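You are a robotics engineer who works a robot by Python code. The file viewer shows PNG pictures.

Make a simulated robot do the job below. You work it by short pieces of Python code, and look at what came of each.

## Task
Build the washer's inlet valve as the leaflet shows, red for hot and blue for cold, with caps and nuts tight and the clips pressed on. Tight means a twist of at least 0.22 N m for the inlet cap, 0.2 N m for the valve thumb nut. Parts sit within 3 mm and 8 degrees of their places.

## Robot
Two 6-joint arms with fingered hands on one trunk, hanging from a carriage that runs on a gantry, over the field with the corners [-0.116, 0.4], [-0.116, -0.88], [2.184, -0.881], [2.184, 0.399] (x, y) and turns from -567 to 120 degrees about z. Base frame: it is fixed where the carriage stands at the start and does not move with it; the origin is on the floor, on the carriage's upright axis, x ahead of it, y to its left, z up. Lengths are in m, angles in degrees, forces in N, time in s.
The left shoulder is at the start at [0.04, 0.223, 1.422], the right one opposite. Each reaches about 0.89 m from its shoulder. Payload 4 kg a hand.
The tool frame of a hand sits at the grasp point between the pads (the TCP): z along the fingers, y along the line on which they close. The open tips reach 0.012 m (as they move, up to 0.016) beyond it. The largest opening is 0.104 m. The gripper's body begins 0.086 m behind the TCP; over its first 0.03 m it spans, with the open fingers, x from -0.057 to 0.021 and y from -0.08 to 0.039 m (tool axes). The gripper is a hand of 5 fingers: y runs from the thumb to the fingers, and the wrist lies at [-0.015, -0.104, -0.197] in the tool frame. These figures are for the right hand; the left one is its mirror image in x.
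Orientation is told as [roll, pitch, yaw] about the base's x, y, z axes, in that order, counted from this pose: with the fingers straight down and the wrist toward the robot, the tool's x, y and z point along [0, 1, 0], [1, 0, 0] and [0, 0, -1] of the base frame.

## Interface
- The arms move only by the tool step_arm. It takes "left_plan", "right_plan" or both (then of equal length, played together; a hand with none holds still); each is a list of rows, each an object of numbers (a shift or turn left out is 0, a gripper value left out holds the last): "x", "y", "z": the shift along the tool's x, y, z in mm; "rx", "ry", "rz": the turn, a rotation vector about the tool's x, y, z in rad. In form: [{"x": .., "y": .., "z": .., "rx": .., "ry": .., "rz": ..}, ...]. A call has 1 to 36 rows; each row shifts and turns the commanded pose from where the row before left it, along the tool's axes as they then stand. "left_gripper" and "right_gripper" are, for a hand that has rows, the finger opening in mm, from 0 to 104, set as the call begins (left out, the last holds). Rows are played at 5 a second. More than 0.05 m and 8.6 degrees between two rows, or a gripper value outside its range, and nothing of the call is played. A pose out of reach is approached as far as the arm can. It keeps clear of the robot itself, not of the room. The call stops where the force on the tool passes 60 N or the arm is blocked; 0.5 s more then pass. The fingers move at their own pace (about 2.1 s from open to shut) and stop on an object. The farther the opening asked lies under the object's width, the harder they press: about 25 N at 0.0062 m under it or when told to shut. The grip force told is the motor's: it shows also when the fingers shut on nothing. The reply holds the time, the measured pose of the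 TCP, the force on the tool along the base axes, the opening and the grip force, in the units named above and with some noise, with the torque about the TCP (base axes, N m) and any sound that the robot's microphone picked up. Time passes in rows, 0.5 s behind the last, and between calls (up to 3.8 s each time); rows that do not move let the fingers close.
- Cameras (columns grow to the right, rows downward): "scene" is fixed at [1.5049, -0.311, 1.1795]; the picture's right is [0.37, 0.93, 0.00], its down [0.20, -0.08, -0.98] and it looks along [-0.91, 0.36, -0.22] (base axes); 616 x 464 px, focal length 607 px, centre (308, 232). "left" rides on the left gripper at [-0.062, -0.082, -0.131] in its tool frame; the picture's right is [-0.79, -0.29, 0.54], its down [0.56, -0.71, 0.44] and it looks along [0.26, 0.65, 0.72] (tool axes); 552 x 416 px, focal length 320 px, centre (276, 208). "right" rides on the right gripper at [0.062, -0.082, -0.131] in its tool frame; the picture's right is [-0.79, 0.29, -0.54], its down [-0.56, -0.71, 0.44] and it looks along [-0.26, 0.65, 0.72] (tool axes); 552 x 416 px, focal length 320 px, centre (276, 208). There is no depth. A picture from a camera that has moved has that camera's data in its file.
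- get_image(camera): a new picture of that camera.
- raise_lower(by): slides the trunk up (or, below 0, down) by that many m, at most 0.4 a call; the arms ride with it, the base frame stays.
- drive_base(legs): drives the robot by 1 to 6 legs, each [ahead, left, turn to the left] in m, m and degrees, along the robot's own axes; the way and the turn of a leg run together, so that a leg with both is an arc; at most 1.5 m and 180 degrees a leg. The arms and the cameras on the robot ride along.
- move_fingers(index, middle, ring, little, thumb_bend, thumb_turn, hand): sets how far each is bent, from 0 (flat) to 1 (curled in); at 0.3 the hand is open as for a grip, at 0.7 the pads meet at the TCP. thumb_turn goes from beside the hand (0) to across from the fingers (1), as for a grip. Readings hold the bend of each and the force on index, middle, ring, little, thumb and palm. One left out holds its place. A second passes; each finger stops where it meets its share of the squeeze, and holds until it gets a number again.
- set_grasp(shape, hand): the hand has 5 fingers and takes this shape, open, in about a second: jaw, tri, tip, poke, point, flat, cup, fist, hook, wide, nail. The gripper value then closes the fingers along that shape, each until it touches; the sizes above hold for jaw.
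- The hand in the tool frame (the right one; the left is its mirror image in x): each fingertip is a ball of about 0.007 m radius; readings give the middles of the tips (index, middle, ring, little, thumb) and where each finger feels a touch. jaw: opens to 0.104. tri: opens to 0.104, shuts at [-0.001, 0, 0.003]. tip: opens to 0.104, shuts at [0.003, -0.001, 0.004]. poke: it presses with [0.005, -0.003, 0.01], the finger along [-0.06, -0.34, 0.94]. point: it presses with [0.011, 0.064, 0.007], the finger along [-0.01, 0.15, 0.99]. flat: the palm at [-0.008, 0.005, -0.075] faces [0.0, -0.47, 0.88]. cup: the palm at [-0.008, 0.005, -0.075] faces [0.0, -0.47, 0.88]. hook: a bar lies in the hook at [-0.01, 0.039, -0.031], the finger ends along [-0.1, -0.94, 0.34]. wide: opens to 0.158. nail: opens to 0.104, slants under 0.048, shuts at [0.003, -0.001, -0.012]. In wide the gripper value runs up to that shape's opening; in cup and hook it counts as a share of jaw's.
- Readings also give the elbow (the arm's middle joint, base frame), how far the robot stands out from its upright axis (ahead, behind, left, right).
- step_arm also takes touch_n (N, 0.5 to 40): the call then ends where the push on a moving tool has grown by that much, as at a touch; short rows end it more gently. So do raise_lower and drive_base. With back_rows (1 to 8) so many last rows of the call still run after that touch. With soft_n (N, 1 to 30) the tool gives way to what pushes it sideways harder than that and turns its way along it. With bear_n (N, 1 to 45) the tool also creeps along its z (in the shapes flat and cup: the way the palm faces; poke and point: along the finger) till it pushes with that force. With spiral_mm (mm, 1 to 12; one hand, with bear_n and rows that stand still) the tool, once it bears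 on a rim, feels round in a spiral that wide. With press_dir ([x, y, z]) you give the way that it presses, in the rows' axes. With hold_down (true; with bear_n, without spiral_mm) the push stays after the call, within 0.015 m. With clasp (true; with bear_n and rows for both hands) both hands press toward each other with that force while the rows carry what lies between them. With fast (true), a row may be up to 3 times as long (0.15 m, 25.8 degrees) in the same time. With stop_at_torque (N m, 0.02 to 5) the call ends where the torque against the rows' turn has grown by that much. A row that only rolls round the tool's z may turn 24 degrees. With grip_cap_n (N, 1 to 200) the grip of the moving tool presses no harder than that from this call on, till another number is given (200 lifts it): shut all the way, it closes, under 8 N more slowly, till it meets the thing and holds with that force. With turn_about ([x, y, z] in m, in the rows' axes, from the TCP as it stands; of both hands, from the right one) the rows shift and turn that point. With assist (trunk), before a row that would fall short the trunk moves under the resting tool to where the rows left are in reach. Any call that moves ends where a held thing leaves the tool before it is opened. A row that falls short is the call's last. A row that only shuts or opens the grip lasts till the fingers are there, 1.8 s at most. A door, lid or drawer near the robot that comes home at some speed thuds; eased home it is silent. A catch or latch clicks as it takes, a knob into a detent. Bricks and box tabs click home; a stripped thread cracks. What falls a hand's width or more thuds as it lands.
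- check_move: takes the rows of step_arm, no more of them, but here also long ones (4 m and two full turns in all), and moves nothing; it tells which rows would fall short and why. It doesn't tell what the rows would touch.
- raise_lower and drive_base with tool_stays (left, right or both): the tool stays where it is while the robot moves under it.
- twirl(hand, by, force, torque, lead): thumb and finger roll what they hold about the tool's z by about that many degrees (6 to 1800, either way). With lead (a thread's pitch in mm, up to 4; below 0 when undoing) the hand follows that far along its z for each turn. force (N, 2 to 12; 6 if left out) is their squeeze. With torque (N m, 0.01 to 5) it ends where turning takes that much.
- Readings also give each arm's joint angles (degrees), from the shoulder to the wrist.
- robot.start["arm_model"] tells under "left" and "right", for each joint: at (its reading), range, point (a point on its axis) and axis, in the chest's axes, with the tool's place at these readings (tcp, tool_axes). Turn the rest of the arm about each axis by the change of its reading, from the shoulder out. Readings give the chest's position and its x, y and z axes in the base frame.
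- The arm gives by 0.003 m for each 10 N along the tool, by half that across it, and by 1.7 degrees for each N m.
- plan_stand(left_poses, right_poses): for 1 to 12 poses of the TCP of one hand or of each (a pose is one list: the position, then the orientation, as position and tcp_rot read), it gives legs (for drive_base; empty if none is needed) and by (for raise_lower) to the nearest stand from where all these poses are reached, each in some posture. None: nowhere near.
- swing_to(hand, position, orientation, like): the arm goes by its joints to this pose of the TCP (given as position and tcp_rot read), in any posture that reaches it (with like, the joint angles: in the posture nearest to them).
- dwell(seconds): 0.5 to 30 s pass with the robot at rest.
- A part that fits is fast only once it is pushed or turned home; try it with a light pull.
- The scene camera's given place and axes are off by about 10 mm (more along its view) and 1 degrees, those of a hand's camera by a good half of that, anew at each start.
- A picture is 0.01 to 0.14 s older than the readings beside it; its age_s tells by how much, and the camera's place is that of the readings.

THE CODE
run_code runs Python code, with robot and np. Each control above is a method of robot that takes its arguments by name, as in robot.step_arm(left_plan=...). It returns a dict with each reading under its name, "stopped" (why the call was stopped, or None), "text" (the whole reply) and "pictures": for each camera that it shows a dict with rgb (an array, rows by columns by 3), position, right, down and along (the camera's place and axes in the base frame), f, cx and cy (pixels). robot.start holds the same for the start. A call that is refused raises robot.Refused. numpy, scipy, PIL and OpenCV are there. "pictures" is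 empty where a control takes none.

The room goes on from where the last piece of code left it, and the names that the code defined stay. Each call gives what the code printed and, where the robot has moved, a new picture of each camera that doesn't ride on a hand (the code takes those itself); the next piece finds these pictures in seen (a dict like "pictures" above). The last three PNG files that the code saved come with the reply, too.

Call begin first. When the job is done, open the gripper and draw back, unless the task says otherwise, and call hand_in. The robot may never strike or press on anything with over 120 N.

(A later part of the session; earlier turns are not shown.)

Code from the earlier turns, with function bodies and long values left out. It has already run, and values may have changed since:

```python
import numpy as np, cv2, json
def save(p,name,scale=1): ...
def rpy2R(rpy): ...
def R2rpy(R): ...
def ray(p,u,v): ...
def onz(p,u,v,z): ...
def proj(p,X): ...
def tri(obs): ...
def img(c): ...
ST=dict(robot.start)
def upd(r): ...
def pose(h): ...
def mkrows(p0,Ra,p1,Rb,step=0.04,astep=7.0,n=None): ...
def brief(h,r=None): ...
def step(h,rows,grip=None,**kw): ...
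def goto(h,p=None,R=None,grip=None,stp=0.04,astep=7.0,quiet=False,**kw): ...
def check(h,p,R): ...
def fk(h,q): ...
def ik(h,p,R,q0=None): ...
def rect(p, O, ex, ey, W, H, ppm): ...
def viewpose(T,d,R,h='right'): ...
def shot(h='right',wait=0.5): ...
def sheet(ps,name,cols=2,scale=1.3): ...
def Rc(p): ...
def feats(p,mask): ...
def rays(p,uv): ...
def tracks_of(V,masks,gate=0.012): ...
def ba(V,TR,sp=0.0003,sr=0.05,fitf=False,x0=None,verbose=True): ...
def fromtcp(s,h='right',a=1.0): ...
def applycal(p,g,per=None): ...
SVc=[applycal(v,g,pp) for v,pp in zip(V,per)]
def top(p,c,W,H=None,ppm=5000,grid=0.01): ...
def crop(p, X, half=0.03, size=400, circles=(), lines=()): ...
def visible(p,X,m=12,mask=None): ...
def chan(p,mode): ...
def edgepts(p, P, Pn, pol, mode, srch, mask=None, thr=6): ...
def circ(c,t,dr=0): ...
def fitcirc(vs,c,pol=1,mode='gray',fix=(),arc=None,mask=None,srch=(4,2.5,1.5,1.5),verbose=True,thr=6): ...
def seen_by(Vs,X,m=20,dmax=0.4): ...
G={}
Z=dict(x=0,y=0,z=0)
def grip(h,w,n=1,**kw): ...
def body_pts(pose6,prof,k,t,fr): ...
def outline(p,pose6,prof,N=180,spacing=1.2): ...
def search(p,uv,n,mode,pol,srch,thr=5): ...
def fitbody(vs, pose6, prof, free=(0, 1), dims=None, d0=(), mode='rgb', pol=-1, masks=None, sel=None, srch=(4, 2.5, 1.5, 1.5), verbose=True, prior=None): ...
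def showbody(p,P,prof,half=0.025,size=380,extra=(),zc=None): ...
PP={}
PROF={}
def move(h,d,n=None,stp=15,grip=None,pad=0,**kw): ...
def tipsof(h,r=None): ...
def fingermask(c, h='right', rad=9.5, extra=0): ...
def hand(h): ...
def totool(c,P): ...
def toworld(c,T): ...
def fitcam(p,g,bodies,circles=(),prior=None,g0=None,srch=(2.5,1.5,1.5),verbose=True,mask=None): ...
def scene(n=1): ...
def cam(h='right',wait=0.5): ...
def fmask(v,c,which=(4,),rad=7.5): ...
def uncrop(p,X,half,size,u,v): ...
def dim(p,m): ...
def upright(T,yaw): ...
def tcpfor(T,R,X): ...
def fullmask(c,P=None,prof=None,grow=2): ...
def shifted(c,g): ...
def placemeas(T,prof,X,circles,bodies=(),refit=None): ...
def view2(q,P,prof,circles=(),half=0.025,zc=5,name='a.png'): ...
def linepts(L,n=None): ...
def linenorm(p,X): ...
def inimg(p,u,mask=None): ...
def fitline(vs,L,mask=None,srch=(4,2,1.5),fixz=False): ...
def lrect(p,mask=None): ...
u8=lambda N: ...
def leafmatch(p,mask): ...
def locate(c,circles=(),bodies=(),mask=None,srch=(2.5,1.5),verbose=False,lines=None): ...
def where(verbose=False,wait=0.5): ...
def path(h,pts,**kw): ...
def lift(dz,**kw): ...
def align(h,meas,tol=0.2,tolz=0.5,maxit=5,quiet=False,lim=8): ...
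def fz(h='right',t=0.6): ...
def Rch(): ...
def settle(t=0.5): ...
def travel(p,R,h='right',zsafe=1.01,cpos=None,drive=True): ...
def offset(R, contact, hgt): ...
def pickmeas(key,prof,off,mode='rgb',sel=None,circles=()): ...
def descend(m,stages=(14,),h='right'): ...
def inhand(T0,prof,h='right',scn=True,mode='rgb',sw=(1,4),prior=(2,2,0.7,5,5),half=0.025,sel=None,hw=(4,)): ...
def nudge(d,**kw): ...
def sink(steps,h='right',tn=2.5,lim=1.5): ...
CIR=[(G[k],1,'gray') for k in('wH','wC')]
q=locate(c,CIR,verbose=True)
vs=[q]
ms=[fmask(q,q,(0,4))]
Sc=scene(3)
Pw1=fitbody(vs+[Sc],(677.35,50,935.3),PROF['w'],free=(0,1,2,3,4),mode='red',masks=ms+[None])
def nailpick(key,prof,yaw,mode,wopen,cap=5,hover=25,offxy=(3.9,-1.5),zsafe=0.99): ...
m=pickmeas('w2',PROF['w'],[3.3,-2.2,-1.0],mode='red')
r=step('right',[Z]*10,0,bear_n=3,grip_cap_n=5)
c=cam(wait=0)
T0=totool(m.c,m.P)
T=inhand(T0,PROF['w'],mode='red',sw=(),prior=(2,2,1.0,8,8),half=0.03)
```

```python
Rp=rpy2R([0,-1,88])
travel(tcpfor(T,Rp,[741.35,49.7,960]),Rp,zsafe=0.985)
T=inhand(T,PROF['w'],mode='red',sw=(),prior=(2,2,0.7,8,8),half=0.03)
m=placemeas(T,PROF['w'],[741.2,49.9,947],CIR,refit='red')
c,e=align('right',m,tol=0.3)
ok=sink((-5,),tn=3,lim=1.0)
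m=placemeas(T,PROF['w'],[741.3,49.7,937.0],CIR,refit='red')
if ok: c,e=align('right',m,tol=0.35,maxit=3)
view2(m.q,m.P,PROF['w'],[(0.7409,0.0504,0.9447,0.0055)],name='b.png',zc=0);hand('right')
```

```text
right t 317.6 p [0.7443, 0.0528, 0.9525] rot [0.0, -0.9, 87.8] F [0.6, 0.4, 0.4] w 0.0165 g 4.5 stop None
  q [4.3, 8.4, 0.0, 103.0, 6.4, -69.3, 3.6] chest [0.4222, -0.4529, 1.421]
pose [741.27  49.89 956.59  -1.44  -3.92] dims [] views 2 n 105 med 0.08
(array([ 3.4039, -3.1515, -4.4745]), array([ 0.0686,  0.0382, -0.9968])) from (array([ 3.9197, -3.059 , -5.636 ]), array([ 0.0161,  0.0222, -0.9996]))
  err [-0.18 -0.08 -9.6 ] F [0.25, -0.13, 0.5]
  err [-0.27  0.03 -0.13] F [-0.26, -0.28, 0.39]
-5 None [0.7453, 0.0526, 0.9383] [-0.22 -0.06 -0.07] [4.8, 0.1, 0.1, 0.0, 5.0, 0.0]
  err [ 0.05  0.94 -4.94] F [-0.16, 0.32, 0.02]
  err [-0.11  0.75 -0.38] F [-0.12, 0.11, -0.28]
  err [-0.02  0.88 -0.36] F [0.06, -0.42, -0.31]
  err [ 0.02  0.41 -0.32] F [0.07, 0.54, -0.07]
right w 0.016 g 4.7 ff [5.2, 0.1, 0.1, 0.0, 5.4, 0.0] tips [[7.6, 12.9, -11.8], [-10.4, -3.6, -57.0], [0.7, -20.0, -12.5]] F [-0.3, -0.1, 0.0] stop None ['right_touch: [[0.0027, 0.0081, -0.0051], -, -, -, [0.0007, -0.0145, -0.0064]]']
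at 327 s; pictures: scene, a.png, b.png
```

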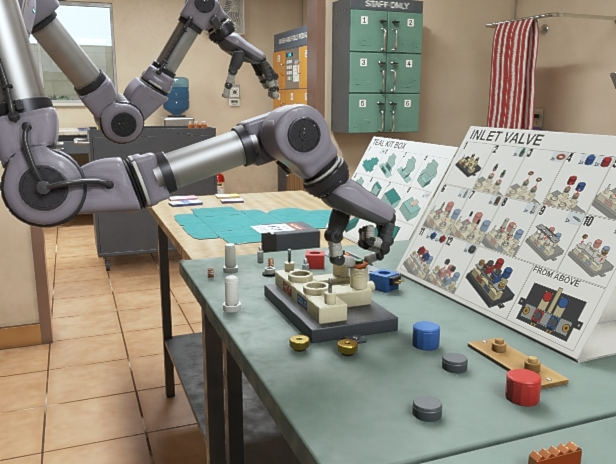

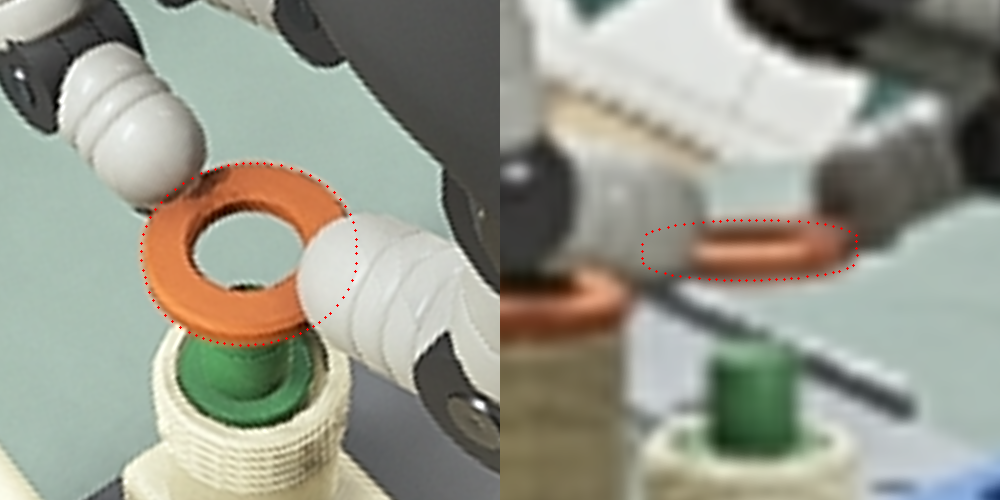

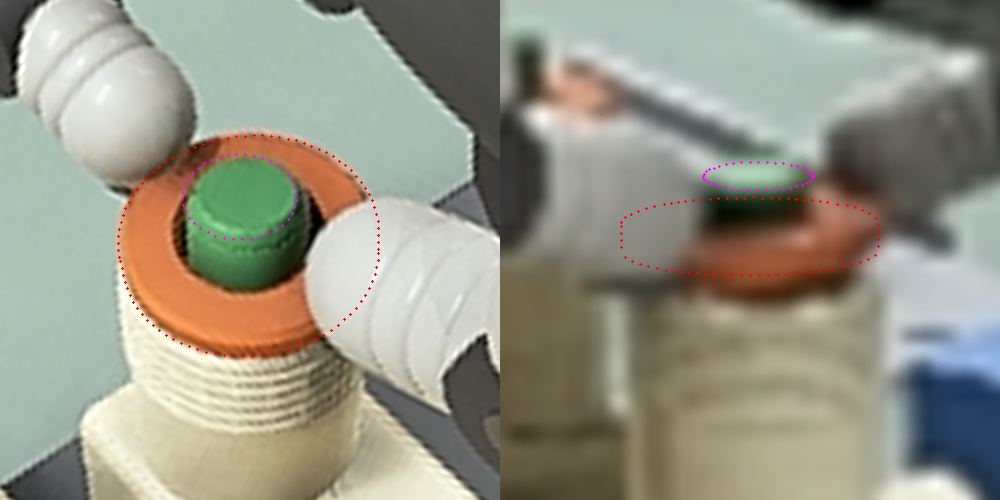

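```python
ok=sink((-1.5,),tn=3,lim=1.0)
grip('right',36,3);hand('right');lift(25)
c=cam();q=locate(c,CIR,verbose=True);vs=[q];ms=[fmask(q,q,(0,4))]
goto('right',[0.765,0.06,0.975],[0,-15,130],quiet=True);c=cam();qq=locate(c,CIR,verbose=True);vs.append(qq);ms.append(fmask(qq,qq,(0,4)))
Sc=scene(3)
Pw2=fitbody(vs+[Sc],(741.35,50,935.3),PROF['w'],free=(0,1,2,3,4),mode='red',masks=ms+[None])
sheet([showbody(v,Pw2,PROF['w'],0.025,400,[(0.74135,0.0497,0.935,0.0133)],0) for v in vs+[Sc]],'a.png',4,1)
```

```text
-1.5 None [0.7458, 0.0535, 0.9333] [ 0.04 -0.2   1.  ] [4.9, 0.0, 0.0, 0.0, 5.3, 0.0]
right w 0.0359 g 0.1 ff [0.0, 0.1, 0.0, 0.0, 0.0, 0.1] tips [[8.3, 24.1, -11.4], [-9.9, -4.1, -47.3], [1.4, -26.8, -13.0]] F [0.5, -0.5, 0.4] stop None []
corr [ 0.18 -0.17 -0.07] rot [ 0.03   0.022 -0.055] edges 89 med 0.15 leaf 72 0.05
corr [-0.53 -0.72 -0.4 ] rot [ 0.012 -0.128  0.056] edges 151 med 0.13 leaf 50 0.04
pose [741.41  50.05 935.27  -2.76   0.23] dims [] views 3 n 199 med 0.24
at 334 s; pictures: scene, a.png
```

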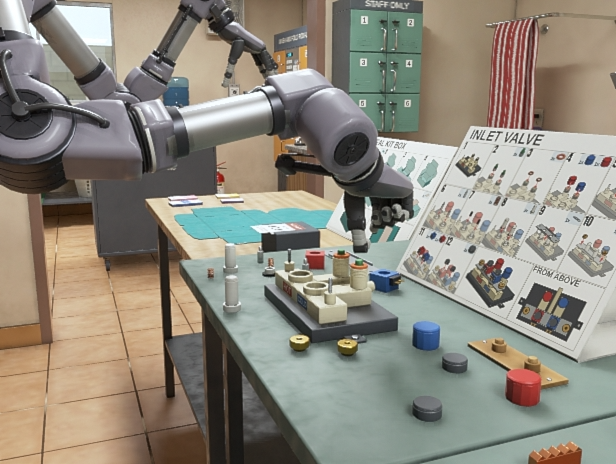

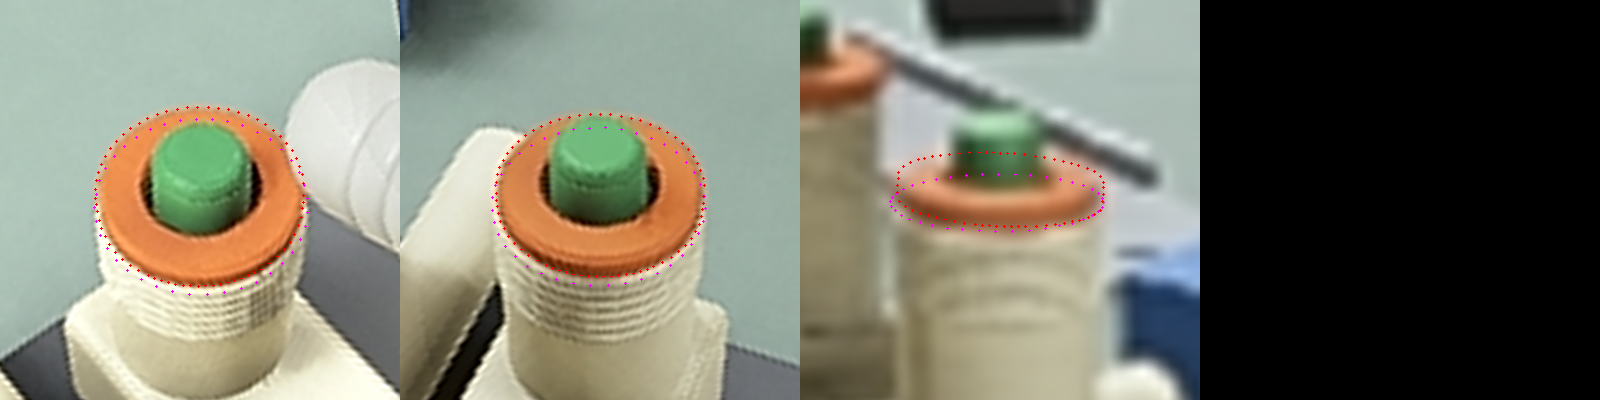

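```python
move('right',[0,0,25])
upd(robot.set_grasp(shape='tri',hand='right'));grip('right',48,3);hand('right')
PROF['cap']=[(0,25.5,17.3)]
Rg=rpy2R([0,-1.5,110]);off=offset(Rg,(-1.4,0.4,3.7),17)
travel((PP['capR'][:3]-Rg@off+[0,0,70])/1000,Rg)
m=pickmeas('capR',PROF['cap'],off,mode='red');c=cam();e=m(c);print(e,m.P)
sheet([c['rgb'],top(SVc[12],(1.0,0.12,0.87),0.2,ppm=2080,grid=0.02)],'a.png',2,1.4)
```

```text
right w 0.0482 g 0.2 ff [0.0, 0.0, 0.1, 0.0, 0.1, 0.0] tips [[7.4, 30.4, 4.7], [-10.8, 30.6, 4.3], [0.4, -32.1, 3.3]] F [0.0, -0.7, 0.0] stop None []
right t 344.8 p [1.0337, 0.1021, 0.9501] rot [0.0, -1.6, 109.9] F [0.0, 0.4, 0.0] w 0.0485 g 0.0 stop None
  q [3.6, 9.2, 0.0, 105.4, 21.4, -72.0, -17.9] chest [0.7499, -0.392, 1.4237]
[ -0.8237   0.4343 -70.3074] [1033.6066  103.9734  860.        0.        0.    ]
at 345 s; pictures: scene, a.png
```

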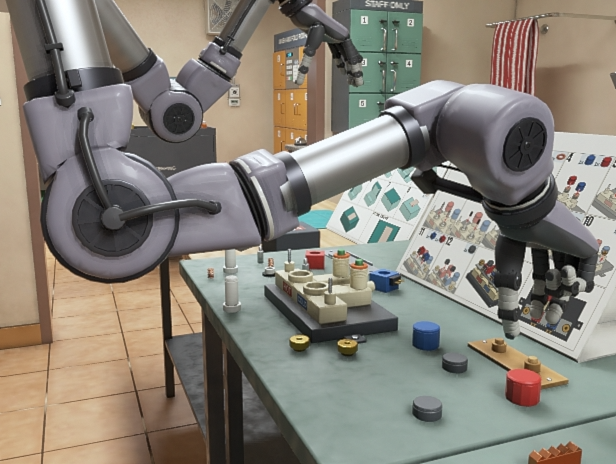

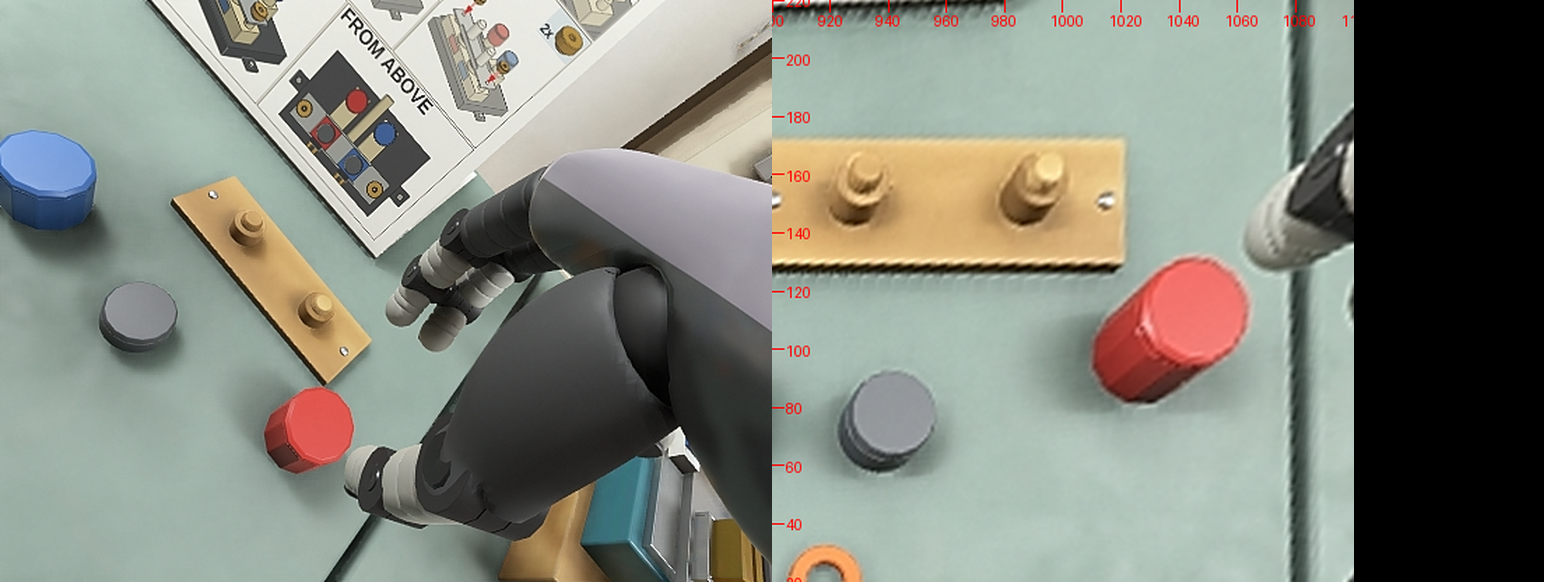

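```python
Rg=rpy2R([0,-1.5,100]);off=offset(Rg,(-1.4,0.4,3.7),17)
goto('right',(PP['capR'][:3]-Rg@off+[0,0,40])/1000,Rg)
m=pickmeas('capR',PROF['cap'],off,mode='red')
c,e=descend(m,(20,))
Pb=m.P.copy();T0=totool(m.c,Pb)
grip('right',0,3,grip_cap_n=12);hand('right')
lift(25);hand('right')
T=inhand(T0,PROF['cap'],mode='red',sw=(1,4),half=0.035,prior=(2,2,0.5,4,4))
```

```text
right t 346.1 p [1.0308, 0.1039, 0.9202] rot [0.3, -1.5, 100.5] F [0.6, 0.5, -0.2] w 0.0485 g 0.0 stop None
  stage [  2.02  -0.96 -39.58]
  err [  0.85  -0.07 -19.57] F [0.46, -0.15, 0.17]
  err [ 0.87 -0.1  -0.05] F [-0.38, 0.18, -0.38]
  err [ 0.06  0.13 -0.48] F [0.17, -0.22, 0.21]
  err [ 0.08  0.11 -0.42] F [0.02, -0.01, 0.36]
  err [-0.11 -0.38  1.26] F [0.34, 0.07, -0.21]
  err [ 0.21  0.3  -0.93] F [0.09, 0.62, -0.41]
right w 0.0286 g 8.8 ff [3.6, 4.1, 0.0, 0.1, 7.1, 0.0] tips [[6.9, 20.1, 4.9], [-9.9, 20.3, 4.0], [-0.3, -22.6, 2.9]] F [-0.5, -0.5, 0.2] stop None ['right_touch: [[0.0044, 0.0152, 0.0038], [-0.0083, 0.0151, 0.0043], -, -, [-0.0019, -0.0167, 0.0029]]']
right w 0.0283 g 12.3 ff [4.6, 5.4, 0.1, 0.0, 9.4, 0.0] tips [[7.5, 19.6, 4.5], [-9.9, 20.3, 4.0], [-0.3, -22.6, 2.9]] F [0.0, -1.1, -0.6] stop None ['right_touch: [[0.0048, 0.0148, 0.0035], [-0.0094, 0.0144, 0.003], -, -, [-0.0019, -0.0175, 0.0034]]']
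pose [1033.72  104.34  885.29    1.57    0.33] dims [] views 2 n 152 med 0.18
(array([-1.8457,  0.4352, 20.75  ]), array([ 0.0044, -0.0017, -0.9999])) from (array([-1.664 ,  0.1875, 21.6341]), array([ 0.0055,  0.0269, -0.9997]))
at 361 s; pictures: scene, a.png
```

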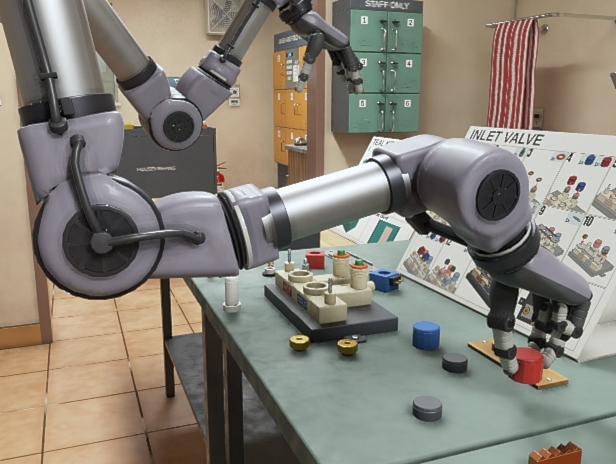

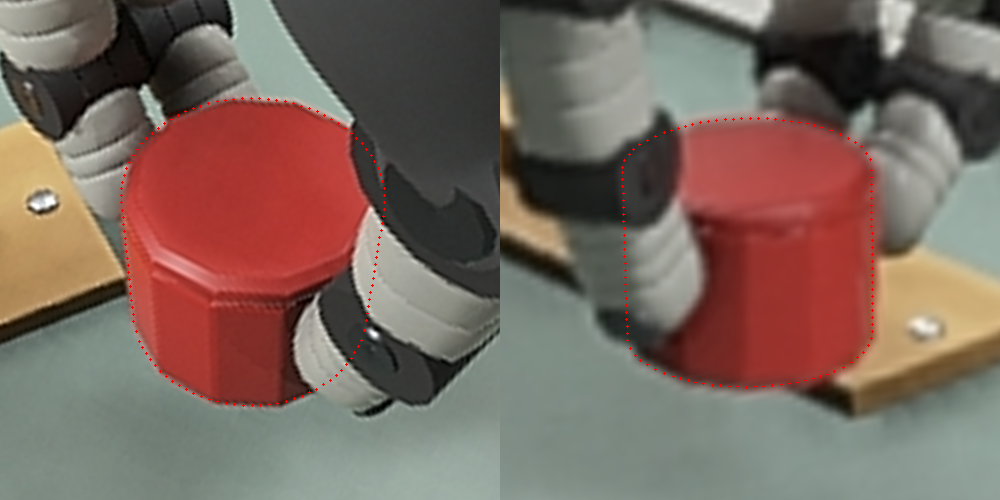

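```python
T=(np.array([-1.8,0.4,21.0]),np.array([0.004,0.008,-1.0]))
Rp=upright(T,145)
travel(tcpfor(T,Rp,[677.35,49.7,960]),Rp,cpos=(0.48,-0.35),zsafe=1.02)
T=inhand(T,PROF['cap'],mode='red',sw=(4,),half=0.035,prior=(2,2,0.5,2,2))
CIR=[(G[k],1,'gray') for k in('wH','wC')]
m=placemeas(T,PROF['cap'],[677.4,49.9,940],CIR,refit='red')
c,e=align('right',m,tol=0.3,tolz=0.8)
q=locate(c,CIR,mask=fullmask(c,m.P,PROF['cap']),verbose=True)
view2(m.q,m.P,PROF['cap'],[(0.67735,0.0497,0.935,0.0133),(0.67735,0.0497,0.906,0.013)],half=0.04,name='b.png',zc=0);hand('right')
```

```text
right t 370.9 p [0.6784, 0.0481, 0.9798] rot [0.2, -0.4, 145.0] F [-0.2, -0.6, -0.1] w 0.0286 g 12.1 stop None
  q [9.4, 30.7, 0.0, 99.6, 60.4, -82.6, -47.9] chest [0.3268, -0.4292, 1.4234]
pose [678.36  49.65 959.79   0.92   0.39] dims [] views 2 n 135 med 0.18
(array([-1.7706, -0.0654, 20.1971]), array([ 0.0125, -0.0075, -0.9999])) from (array([-1.8,  0.4, 21. ]), array([ 0.004,  0.008, -1.   ]))
  err [ -1.68   0.78 -20.19] F [0.04, 0.14, -0.32]
  err [-0.71 -0.37 -0.49] F [0.19, -0.19, -0.29]
  err [-0.18 -0.11 -0.49] F [-0.09, 0.09, -0.08]
corr [0.55 0.07 0.31] rot [ 0.098 -0.052  0.06 ] edges 79 med 0.12 leaf 13 0.04
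right w 0.0286 g 12.4 ff [4.9, 5.5, 0.1, 0.1, 9.6, 0.0] tips [[7.8, 18.5, 2.5], [-10.1, 19.2, 4.4], [-0.3, -22.6, 2.9]] F [-0.4, 0.1, -0.2] stop None ['right_touch: [[0.005, 0.0149, 0.0028], [-0.0094, 0.015, 0.0035], -, -, [-0.0021, -0.0171, 0.0033]]']
at 376 s; pictures: scene, a.png, b.png
```

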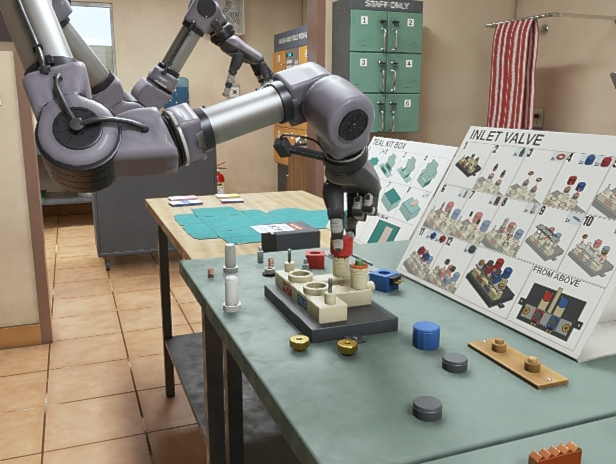

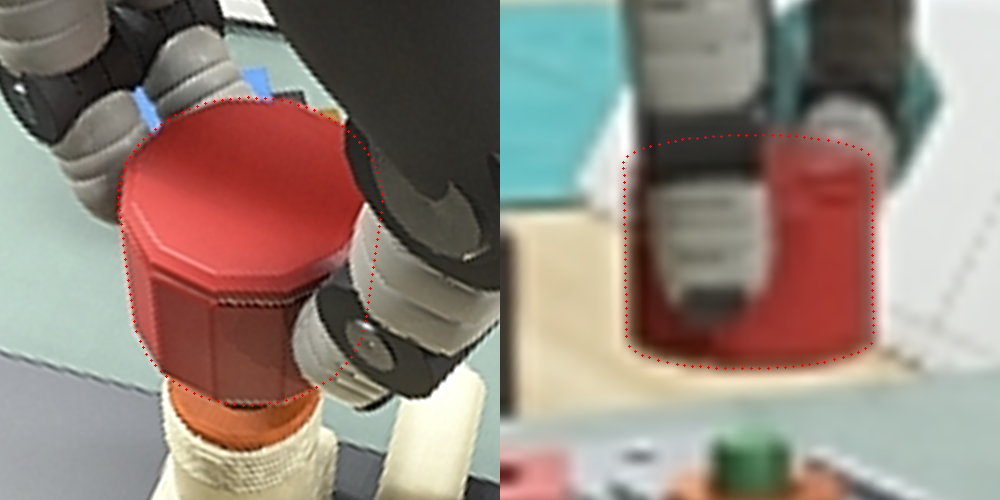

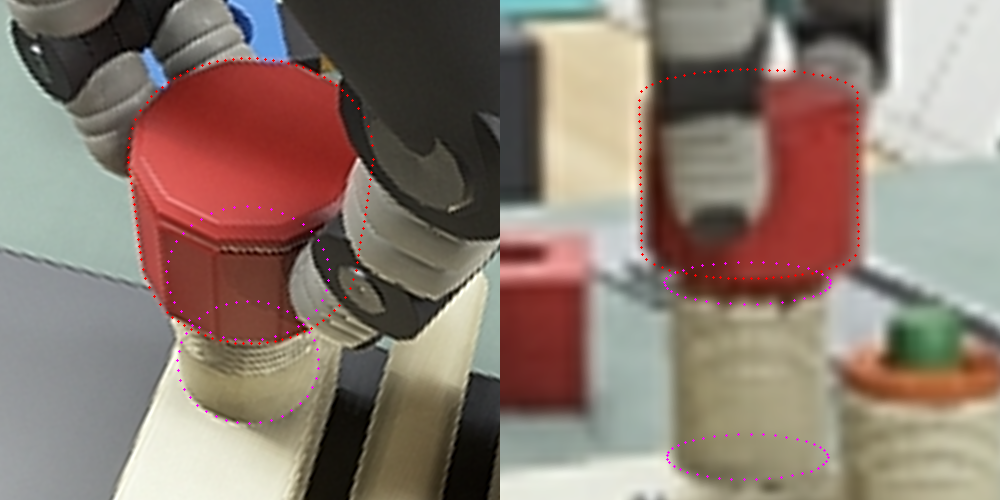

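```python
ok=sink((-4,-3,-3,-3,-3,-3),tn=3.5,lim=1.5)
c=cam();e=m(c);print(m.P)
view2(m.q,m.P,PROF['cap'],[(0.67735,0.0497,0.906,0.013)],half=0.04,name='b.png',zc=0);hand('right')
```

```text
-4 None [0.6754, 0.0485, 0.9576] [-0.01  0.49 -0.05] [4.8, 5.5, 0.0, 0.0, 9.5, 0.0]
-3 None [0.677, 0.0491, 0.9537] [-0.45 -0.03  0.09] [4.8, 5.5, 0.0, 0.1, 9.5, 0.1]
-3 None [0.6768, 0.0484, 0.95] [-0.09  0.05 -0.13] [4.9, 5.5, 0.0, 0.0, 9.5, 0.0]
-3 the force on the tool changed by as much as was asked; the commanded pose is now the measured one [0.6755, 0.0471, 0.9478] [-0.11 -0.47  0.52] [5.1, 5.8, 0.0, 0.1, 10.1, 0.0]
[676.9916  49.8709 928.7057   0.8947   0.6107]
right w 0.0287 g 11.8 ff [4.9, 6.3, 0.0, 0.1, 10.9, 0.0] tips [[7.8, 18.5, 2.5], [-9.9, 19.7, 2.9], [-0.3, -22.6, 2.9]] F [-0.4, -1.0, 0.5] stop None ['right_touch: [[0.0057, 0.0153, 0.003], [-0.0095, 0.0155, 0.0028], -, -, [-0.0018, -0.0181, 0.0023]]']
at 382 s; pictures: scene, b.png
```

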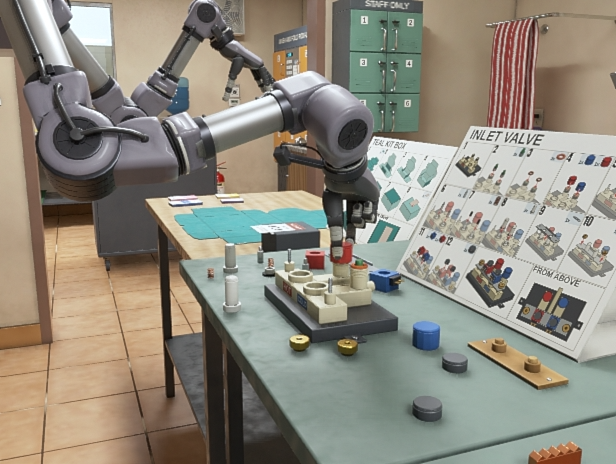

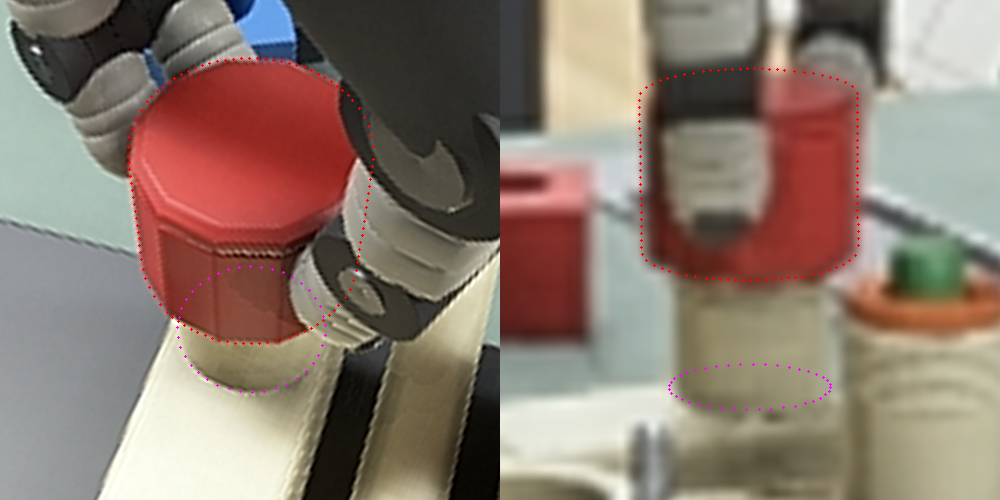

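```python
def tq(h='right',n=3):
    v=[]
    for _ in range(n): settle(0.5);v.append(ST[h+'_wrist_torque'])
    return np.mean(v,0)
def turn(h,deg,about,per=8.0,**kw):
    n=int(np.ceil(abs(deg)/per));R=pose(h)[1];ax=R.T@np.array([0,0,-1.]);rv=ax*np.radians(deg)/n
    y0=ST[h+'_tcp_rot'][2]
    r=step(h,[dict(rx=float(rv[0]),ry=float(rv[1]),rz=float(rv[2]))]*n,turn_about=[float(a)/1000 for a in about],**kw)
    ax_w=(np.array(r[h+'_position'])+pose(h)[1]@np.array(about)/1000)*1000
    print('turned',round(y0-r[h+'_tcp_rot'][2],1),'rot',r[h+'_tcp_rot'],'axis',np.round(ax_w,1),'F',r[h+'_ft_force'],'M',r[h+'_wrist_torque'],'ff',r[h+'_finger forces'],'stop',r['stopped'],[l for l in r['text'].split('\n') if any(w in l for w in('sound','short','click','crack','heard'))])
    return r
AB=np.array([-1.7,0.0,3.5])
r=step('right',[Z]*4,0,grip_cap_n=20,bear_n=4);print(r['right_position'],r['right_ft_force'],tq())
for k in range(3):
    r=turn('right',32,AB,bear_n=4,stop_at_torque=0.15)
    if r['stopped']: break
print(tq())
c=cam();q=locate(c,CIR);P=fitbody([q],toworld(q,T),PROF['cap'],mode='red',masks=fmask(q,q),free=(0,1,3,4));view2(q,P,PROF['cap'],[(0.67735,0.0497,0.906,0.013)],half=0.04,zc=0)
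```

```text
[0.6752, 0.0469, 0.9479] [-0.4, -1.2, 2.5] [-0.01    0.0467 -0.0367]
turned 31.9 rot [0.3, -0.6, 113.1] axis [676.2  49.9 944.6] F [-2.5, -2.7, 3.6] M [0.0, 0.02, 0.04] ff [9.9, 10.5, 0.0, 0.1, 19.5, 0.0] stop None []
turned 32.0 rot [0.1, -0.6, 81.1] axis [677.1  49.7 946. ] F [0.7, -1.6, 2.3] M [-0.01, -0.02, 0.0] ff [9.3, 10.5, 0.0, 0.1, 18.4, 0.0] stop None []
turned 32.0 rot [0.6, -0.4, 49.1] axis [677.7  51.2 944.2] F [-1.8, -1.9, 3.0] M [0.0, -0.02, 0.0] ff [8.7, 10.0, 0.0, 0.0, 19.2, 0.1] stop None []
[ 0.0233 -0.03    0.0233]
pose [678.41  50.33 927.72   1.92  -4.35] dims [] views 1 n 86 med 0.13
at 391 s; pictures: scene, a.png
```

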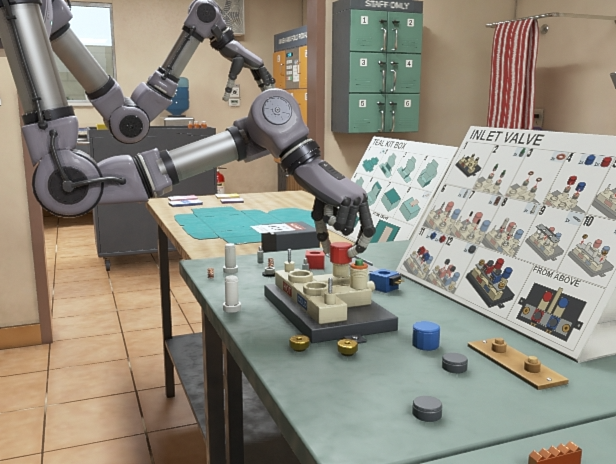

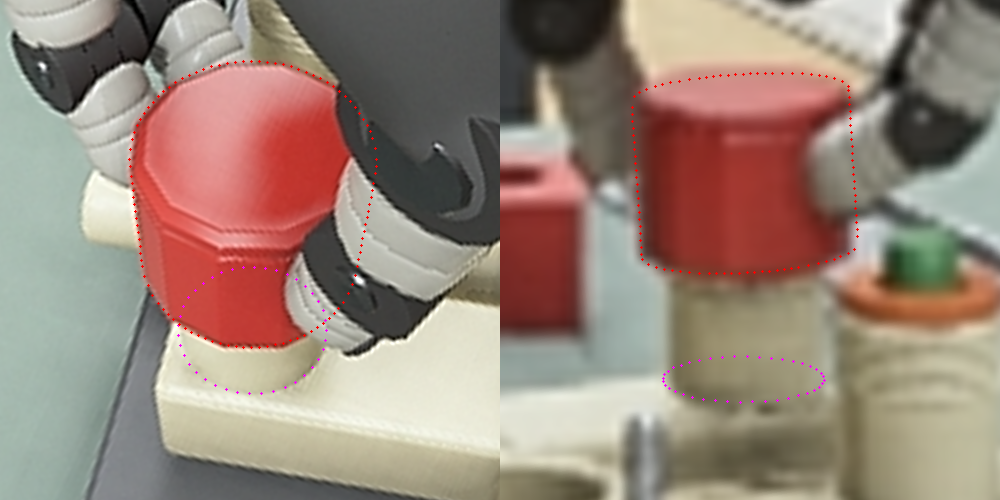

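```python
grip('right',50,3);hand('right')
c=cam();q1=locate(c,CIR);Sc=scene(3)
lift(18)
turn('right',-48,AB);c=cam();q2=locate(c,CIR)
turn('right',-48,AB);c=cam();q3=locate(c,CIR)
vs=[q1,q2,q3];ms=[fmask(v,v,(4,)) for v in vs]
P=fitbody(vs+[Sc],(677.4,49.7,927.7,0,0),PROF['cap'],mode='red',masks=ms+[fmask(Sc,q1,(0,1,4))],free=(0,1,2,3,4))
sheet([showbody(v,P,PROF['cap'],0.035,400,[(0.67735,0.0497,0.905,0.013)],5) for v in vs+[Sc]],'a.png',4,1)
```

```text
right w 0.0496 g 0.0 ff [0.0, 0.0, 0.0, 0.0, 0.0, 0.1] tips [[8.1, 32.2, 4.3], [-10.1, 31.4, 4.6], [0.4, -32.9, 2.6]] F [0.7, 0.3, 0.0] stop None []
turned -48.0 rot [-0.1, -0.2, 97.2] axis [678.2  49.8 961.5] F [0.3, -0.4, -0.2] M [0.01, 0.01, 0.01] ff [0.0, 0.1, 0.1, 0.0, 0.1, 0.1] stop None []
turned -48.0 rot [0.1, -0.3, 145.1] axis [677.8  50.6 961.2] F [0.1, 0.5, 0.1] M [0.0, 0.0, -0.01] ff [0.0, 0.1, 0.1, 0.0, 0.1, 0.0] stop None []
pose [677.31  49.88 928.04   0.54   0.  ] dims [] views 4 n 442 med 0.25
at 398 s; pictures: scene, a.png
```

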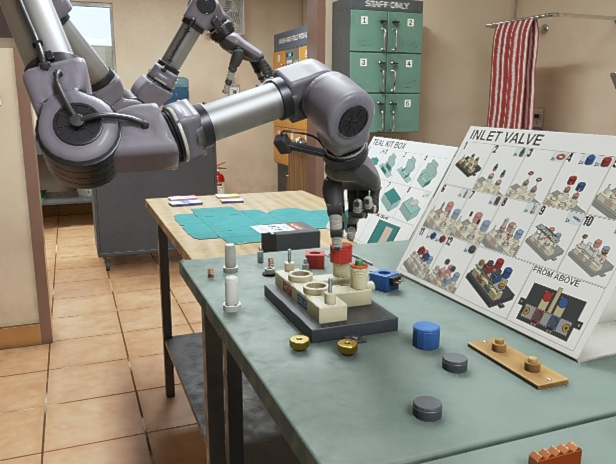

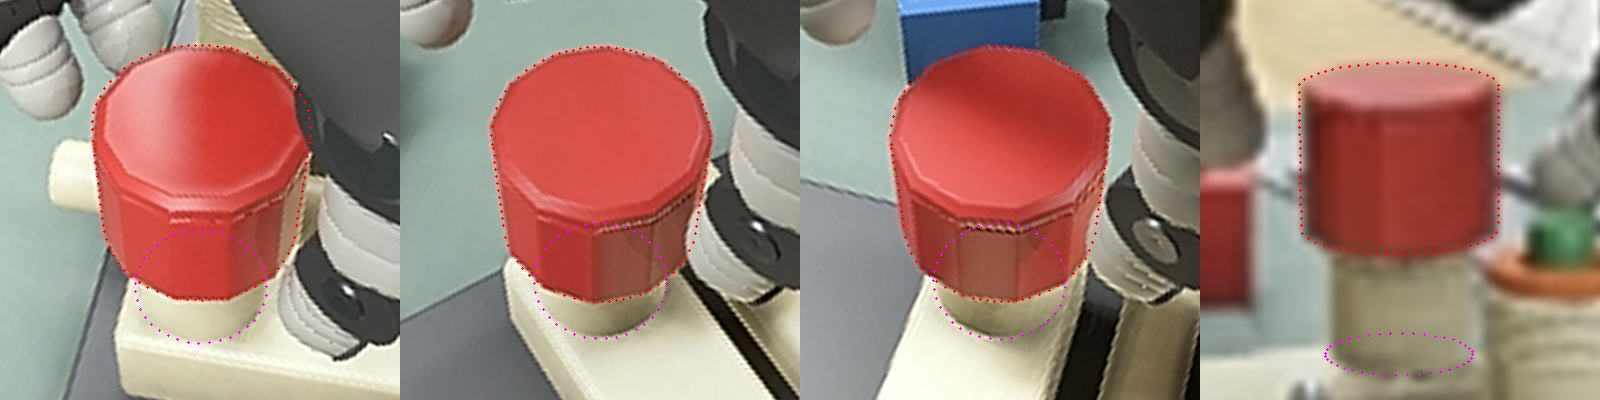

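```python
def stroke(key,prof,mode,hgt,wopen,cap=22,total=96,tlim=0.2,bear=3,cont=(-1.6,0.3,3.6),fitz=True):
    # hand is open, wound back, above or around the part
    off=offset(pose('right')[1],cont,hgt)
    def m(c):
        q=locate(c,CIR,mask=fullmask(c,PP[key],prof));m.q=q
        return PP[key][:3]-(q['pf']*1000+q['Rf']@off)
    c,e=align('right',m,tol=0.5,tolz=0.9,maxit=3,quiet=True)
    P=fitbody([m.q],PP[key],prof,mode=mode,masks=fmask(m.q,m.q),free=(2,),verbose=False);print('align',np.round(e,2),'z now',round(P[2],2))
    r=grip('right',0,4,grip_cap_n=cap);M0=tq(n=2);print('grip',r['right_finger forces'],r['right_ft_force'],M0)
    done=0
    while done<total-1:
        r=turn('right',total/2,cont,bear_n=bear,stop_at_torque=tlim);done+=total/2
        if r['stopped'] or r['right_wrist_torque'][2]>tlim*0.7: return True
    return False
def windback(wopen,yaw=145,up=0):
    grip('right',wopen,3)
    if up: lift(up)
    turn('right',-(yaw-ST['right_tcp_rot'][2]),AB)
PP['capR']=np.array([677.35,49.7,928.0,0,0])
for k in range(3):
    if stroke('capR',PROF['cap'],'red',17,50): break
    PP['capR'][2]-=0.7;windback(50)
print(tq())
```

```text
align [-0.34  0.09  0.12] z now 928.22
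grip [7.8, 7.7, 0.0, 0.0, 14.9, 0.1] [-0.5, -0.1, -0.2] [-0.01   0.01  -0.015]
turned 48.0 rot [0.5, -0.3, 97.1] axis [677.3  49.1 944.4] F [-2.3, -1.4, 2.0] M [0.04, 0.01, 0.02] ff [11.3, 10.6, 0.1, 0.0, 20.1, 0.0] stop None []
turned 48.2 rot [0.5, -0.5, 48.9] axis [677.3  50.1 943.2] F [-1.6, -0.1, 2.6] M [0.04, 0.02, 0.04] ff [10.5, 9.6, 0.0, 0.1, 18.7, 0.1] stop None []
turned -96.1 rot [0.2, -0.6, 145.1] axis [677.8  49.2 942.2] F [-0.4, -0.7, 0.8] M [-0.01, -0.01, -0.03] ff [0.1, 0.0, 0.1, 0.0, 0.0, 0.0] stop None []
align [ 0.39 -0.2   0.18] z now 927.69
grip [9.0, 7.2, 0.0, 0.0, 15.4, 0.0] [-0.3, 0.4, 0.1] [-0.02   0.02   0.015]
turned 47.7 rot [0.4, -0.5, 97.2] axis [677.2  50.5 942.7] F [0.7, 0.0, 3.6] M [-0.04, -0.02, 0.03] ff [11.6, 9.5, 0.0, 0.1, 21.8, 0.1] stop None []
turned 48.1 rot [0.5, -0.7, 49.1] axis [678.9  50.3 943.5] F [0.8, -1.1, 2.8] M [0.0, 0.04, 0.04] ff [11.7, 11.0, 0.0, 0.0, 21.3, 0.0] stop None []
turned -96.2 rot [0.6, -0.9, 145.2] axis [676.6  52.  942.6] F [0.0, -0.1, 0.5] M [0.0, 0.01, -0.01] ff [0.0, 0.0, 0.1, 0.1, 0.0, 0.1] stop None []
align [ 0.29 -0.07 -0.14] z now 927.07
grip [7.7, 6.6, 0.0, 0.0, 13.3, 0.0] [1.0, 1.1, -0.5] [0.01 0.03 0.03]
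turned 48.0 rot [0.8, -0.8, 97.1] axis [678.6  51.1 943.1] F [1.9, -1.2, 2.1] M [-0.02, -0.02, 0.02] ff [11.9, 9.6, 0.0, 0.0, 21.5, 0.1] stop None []
turned 47.8 rot [1.1, -1.0, 49.3] axis [679.   50.3 942.7] F [2.0, -0.6, 2.0] M [-0.02, 0.01, 0.05] ff [12.5, 10.8, 0.1, 0.0, 21.5, 0.1] stop None []
turned -95.7 rot [1.2, -0.7, 144.9] axis [676.8  48.9 940.7] F [0.5, 0.2, 0.1] M [0.01, 0.02, 0.01] ff [0.0, 0.1, 0.0, 0.0, 0.1, 0.1] stop None []
[0.0033 0.0067 0.    ]
at 441 s; pictures: scene
```

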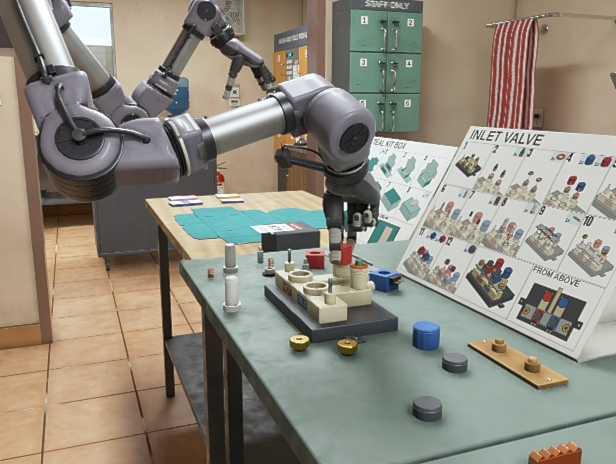

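```python
def level(yaw,cont=AB,rp=(0,-0.5)):
    settle();p,R=pose('right');Rn_=rpy2R([rp[0],rp[1],yaw]);goto('right',p+R@cont/1000-Rn_@cont/1000,Rn_,quiet=True)
level(145)
PP['capR'][2]=926.5
for k in range(4):
    if stroke('capR',PROF['cap'],'red',17,50): break
    PP['capR'][2]-=0.55;windback(50);level(145)
print(tq());hand('right')
```

```text
align [-0.02 -0.28 -0.11] z now 926.59
grip [11.6, 9.4, 0.0, 0.0, 19.5, 0.0] [-0.4, 1.3, 0.4] [-0.04   0.04  -0.035]
turned 47.8 rot [-0.1, -0.6, 97.0] axis [677.1  50.6 942.3] F [-0.2, -0.6, 2.2] M [-0.01, 0.02, 0.01] ff [11.5, 9.0, 0.0, 0.0, 20.9, 0.0] stop None []
turned 48.0 rot [-0.2, -0.8, 49.0] axis [676.9  49.9 942.8] F [1.7, -3.6, 3.3] M [-0.03, 0.01, 0.04] ff [11.7, 10.3, 0.0, 0.0, 22.0, 0.0] stop None []
turned -95.8 rot [-0.4, -0.6, 144.7] axis [677.7  50.2 941.2] F [0.1, 0.4, -0.8] M [0.03, 0.0, 0.0] ff [0.0, 0.0, 0.1, 0.0, 0.1, 0.2] stop None []
align [-0.09  0.47  0.2 ] z now 925.88
grip [7.7, 8.4, 0.0, 0.1, 15.5, 0.0] [0.6, 0.8, 0.4] [-0.015  0.005 -0.01 ]
turned 47.5 rot [0.5, -0.4, 97.4] axis [677.1  50.1 941. ] F [0.9, -1.4, 4.0] M [-0.05, 0.01, 0.02] ff [9.7, 9.1, 0.0, 0.0, 21.6, 0.0] stop None []
turned 48.2 rot [0.3, -0.6, 49.2] axis [677.4  49.1 940.7] F [1.2, -3.0, 2.6] M [-0.02, 0.01, 0.03] ff [9.8, 10.8, 0.1, 0.0, 22.0, 0.1] stop None []
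turned -95.7 rot [0.1, -0.4, 145.0] axis [677.4  50.2 941.4] F [-0.1, 0.7, 0.5] M [0.02, 0.0, 0.0] ff [0.1, 0.0, 0.1, 0.1, 0.0, 0.0] stop None []
align [-0.18  0.35 -0.4 ] z now 925.37
grip [11.9, 11.0, 0.1, 0.0, 20.7, 0.0] [-4.0, -0.8, 0.1] [0.03  0.015 0.03 ]
turned 48.1 rot [0.5, -0.6, 96.8] axis [677.1  50.  941.8] F [-2.5, 0.3, 1.6] M [-0.01, -0.01, 0.05] ff [12.6, 11.6, 0.1, 0.1, 22.5, 0.1] stop None []
turned 48.2 rot [0.2, -0.8, 48.6] axis [677.2  50.4 940.7] F [-1.6, 0.5, 2.9] M [0.04, 0.03, 0.02] ff [10.7, 10.8, 0.0, 0.0, 22.1, 0.1] stop None []
turned -96.1 rot [0.1, -0.6, 144.9] axis [675.7  49.5 939.8] F [0.3, 0.2, -0.3] M [-0.02, 0.0, -0.02] ff [0.0, 0.0, 0.1, 0.1, 0.0, 0.0] stop None []
align [ 0.03 -0.08 -0.16] z now 924.63
grip [6.3, 7.9, 0.0, 0.0, 13.0, 0.0] [-1.7, 0.0, 0.5] [0.005 0.025 0.03 ]
turned 48.0 rot [0.2, -0.8, 97.0] axis [677.3  51.3 941.7] F [-0.9, -0.5, 1.9] M [-0.02, -0.03, 0.0] ff [9.5, 11.0, 0.0, 0.0, 19.9, 0.0] stop None []
turned 48.1 rot [-0.1, -0.9, 48.9] axis [677.9  49.5 940.7] F [-1.2, -0.7, 2.6] M [-0.03, 0.03, 0.01] ff [9.2, 11.1, 0.0, 0.0, 20.0, 0.0] stop None []
turned -95.9 rot [0.0, -1.0, 145.0] axis [677.1  48.1 939.4] F [0.1, -0.9, 0.1] M [-0.02, -0.01, 0.02] ff [0.0, 0.1, 0.0, 0.0, 0.0, 0.1] stop None []
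[ 0.0067  0.0067 -0.0033]
right w 0.0501 g 0.0 ff [0.0, 0.1, 0.0, 0.1, 0.0, 0.0] tips [[7.6, 31.5, 4.1], [-10.3, 32.8, 3.5], [0.3, -32.5, 3.1]] F [0.7, -0.7, 0.4] stop None []
at 507 s; pictures: scene
```

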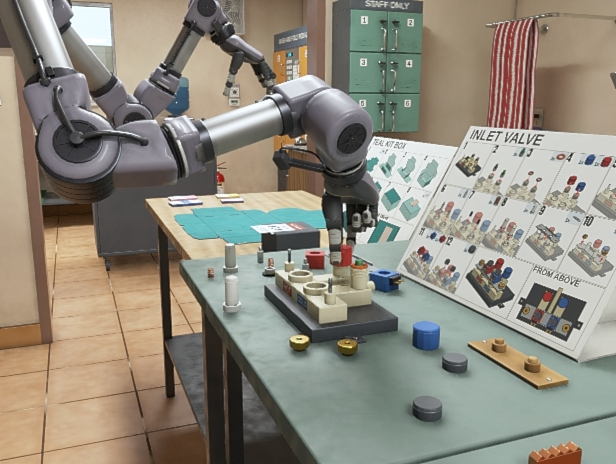

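```python
PP['capR'][2]=924.1
for k in range(4):
    if stroke('capR',PROF['cap'],'red',17,50): break
    PP['capR'][2]-=0.6;windback(50);level(145)
print(tq());hand('right')
```

```text
align [-0.1   0.1   0.12] z now 924.09
grip [9.9, 11.4, 0.0, 0.1, 20.5, 0.1] [-0.1, -0.3, -0.4] [ 0.    -0.02  -0.015]
turned 48.4 rot [0.0, -0.4, 96.9] axis [676.9  50.  939.2] F [-2.6, -4.2, 3.2] M [-0.06, 0.01, 0.02] ff [9.9, 11.0, 0.0, 0.0, 22.1, 0.0] stop None []
turned 47.6 rot [0.4, -0.5, 49.3] axis [676.7  49.7 939.7] F [-1.5, -0.6, 3.2] M [-0.06, 0.02, -0.02] ff [9.5, 12.3, 0.0, 0.0, 21.3, 0.0] stop None []
turned -95.5 rot [-0.1, -0.5, 144.8] axis [676.4  49.9 939.9] F [0.1, 0.4, 0.6] M [-0.01, -0.03, -0.03] ff [0.1, 0.1, 0.0, 0.1, 0.0, 0.0] stop None []
align [0.28 0.1  0.09] z now 923.51
grip [6.6, 7.5, 0.0, 0.0, 13.2, 0.0] [-0.3, 0.1, 0.0] [ 0.    -0.01  -0.065]
turned 48.0 rot [0.1, -0.2, 97.3] axis [675.8  50.4 939. ] F [-1.7, -1.3, 2.5] M [-0.03, 0.02, 0.05] ff [9.3, 10.7, 0.0, 0.0, 19.2, 0.0] stop None []
turned 47.7 rot [0.6, -0.5, 49.6] axis [675.8  50.3 939.2] F [-0.5, 0.3, 1.9] M [-0.01, 0.03, 0.05] ff [9.4, 11.4, 0.0, 0.0, 19.0, 0.0] stop None []
turned -96.6 rot [0.5, -0.6, 145.6] axis [678.2  50.  939. ] F [-1.0, 0.5, -0.5] M [0.01, -0.01, 0.01] ff [0.0, 0.1, 0.1, 0.1, 0.0, 0.0] stop None []
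align [-0.04  0.49  0.07] z now 922.98
grip [6.9, 8.1, 0.0, 0.0, 13.3, 0.1] [-1.2, 0.2, 0.0] [ 0.     0.015 -0.025]
turned 48.3 rot [0.2, -0.1, 96.7] axis [676.2  50.3 938.1] F [-1.7, 0.1, 2.5] M [0.0, -0.02, 0.07] ff [10.9, 11.8, 0.0, 0.0, 20.6, 0.0] stop None []
turned 47.8 rot [0.5, 0.0, 48.9] axis [677.6  50.7 938.2] F [-3.2, 1.0, 2.7] M [0.05, -0.06, 0.07] ff [11.0, 11.3, 0.0, 0.1, 19.8, 0.0] stop None []
turned -95.4 rot [0.0, -0.1, 144.6] axis [677.2  49.6 936.6] F [-1.1, 0.2, -0.7] M [0.01, 0.01, 0.02] ff [0.1, 0.1, 0.0, 0.0, 0.0, 0.1] stop None []
align [ 0.21 -0.3  -0.09] z now 922.47
grip [7.8, 7.4, 0.0, 0.0, 15.4, 0.1] [0.2, -1.1, 0.4] [ 0.     0.    -0.015]
turned 33.6 rot [0.2, -0.6, 111.4] axis [676.4  49.5 938.6] F [-0.1, 1.3, 0.3] M [-0.02, -0.01, 0.16] ff [11.0, 9.5, 0.1, 0.0, 16.8, 0.0] stop stopped in row 5 (right hand): the torque grew by the amount asked; the commanded pose is now the measured one []
[-0.0167 -0.0167  0.16  ]
right w 0.0252 g 22.3 ff [11.1, 9.6, 0.1, 0.0, 16.5, 0.0] tips [[7.5, 18.7, 2.5], [-10.0, 19.9, 3.0], [-1.0, -21.6, 2.8]] F [0.0, 0.6, -0.5] stop None ['right_touch: [[0.0049, 0.0145, 0.0031], [-0.0082, 0.0152, 0.0029], -, -, [-0.0016, -0.0181, 0.0036]]']
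at 560 s; pictures: scene
```

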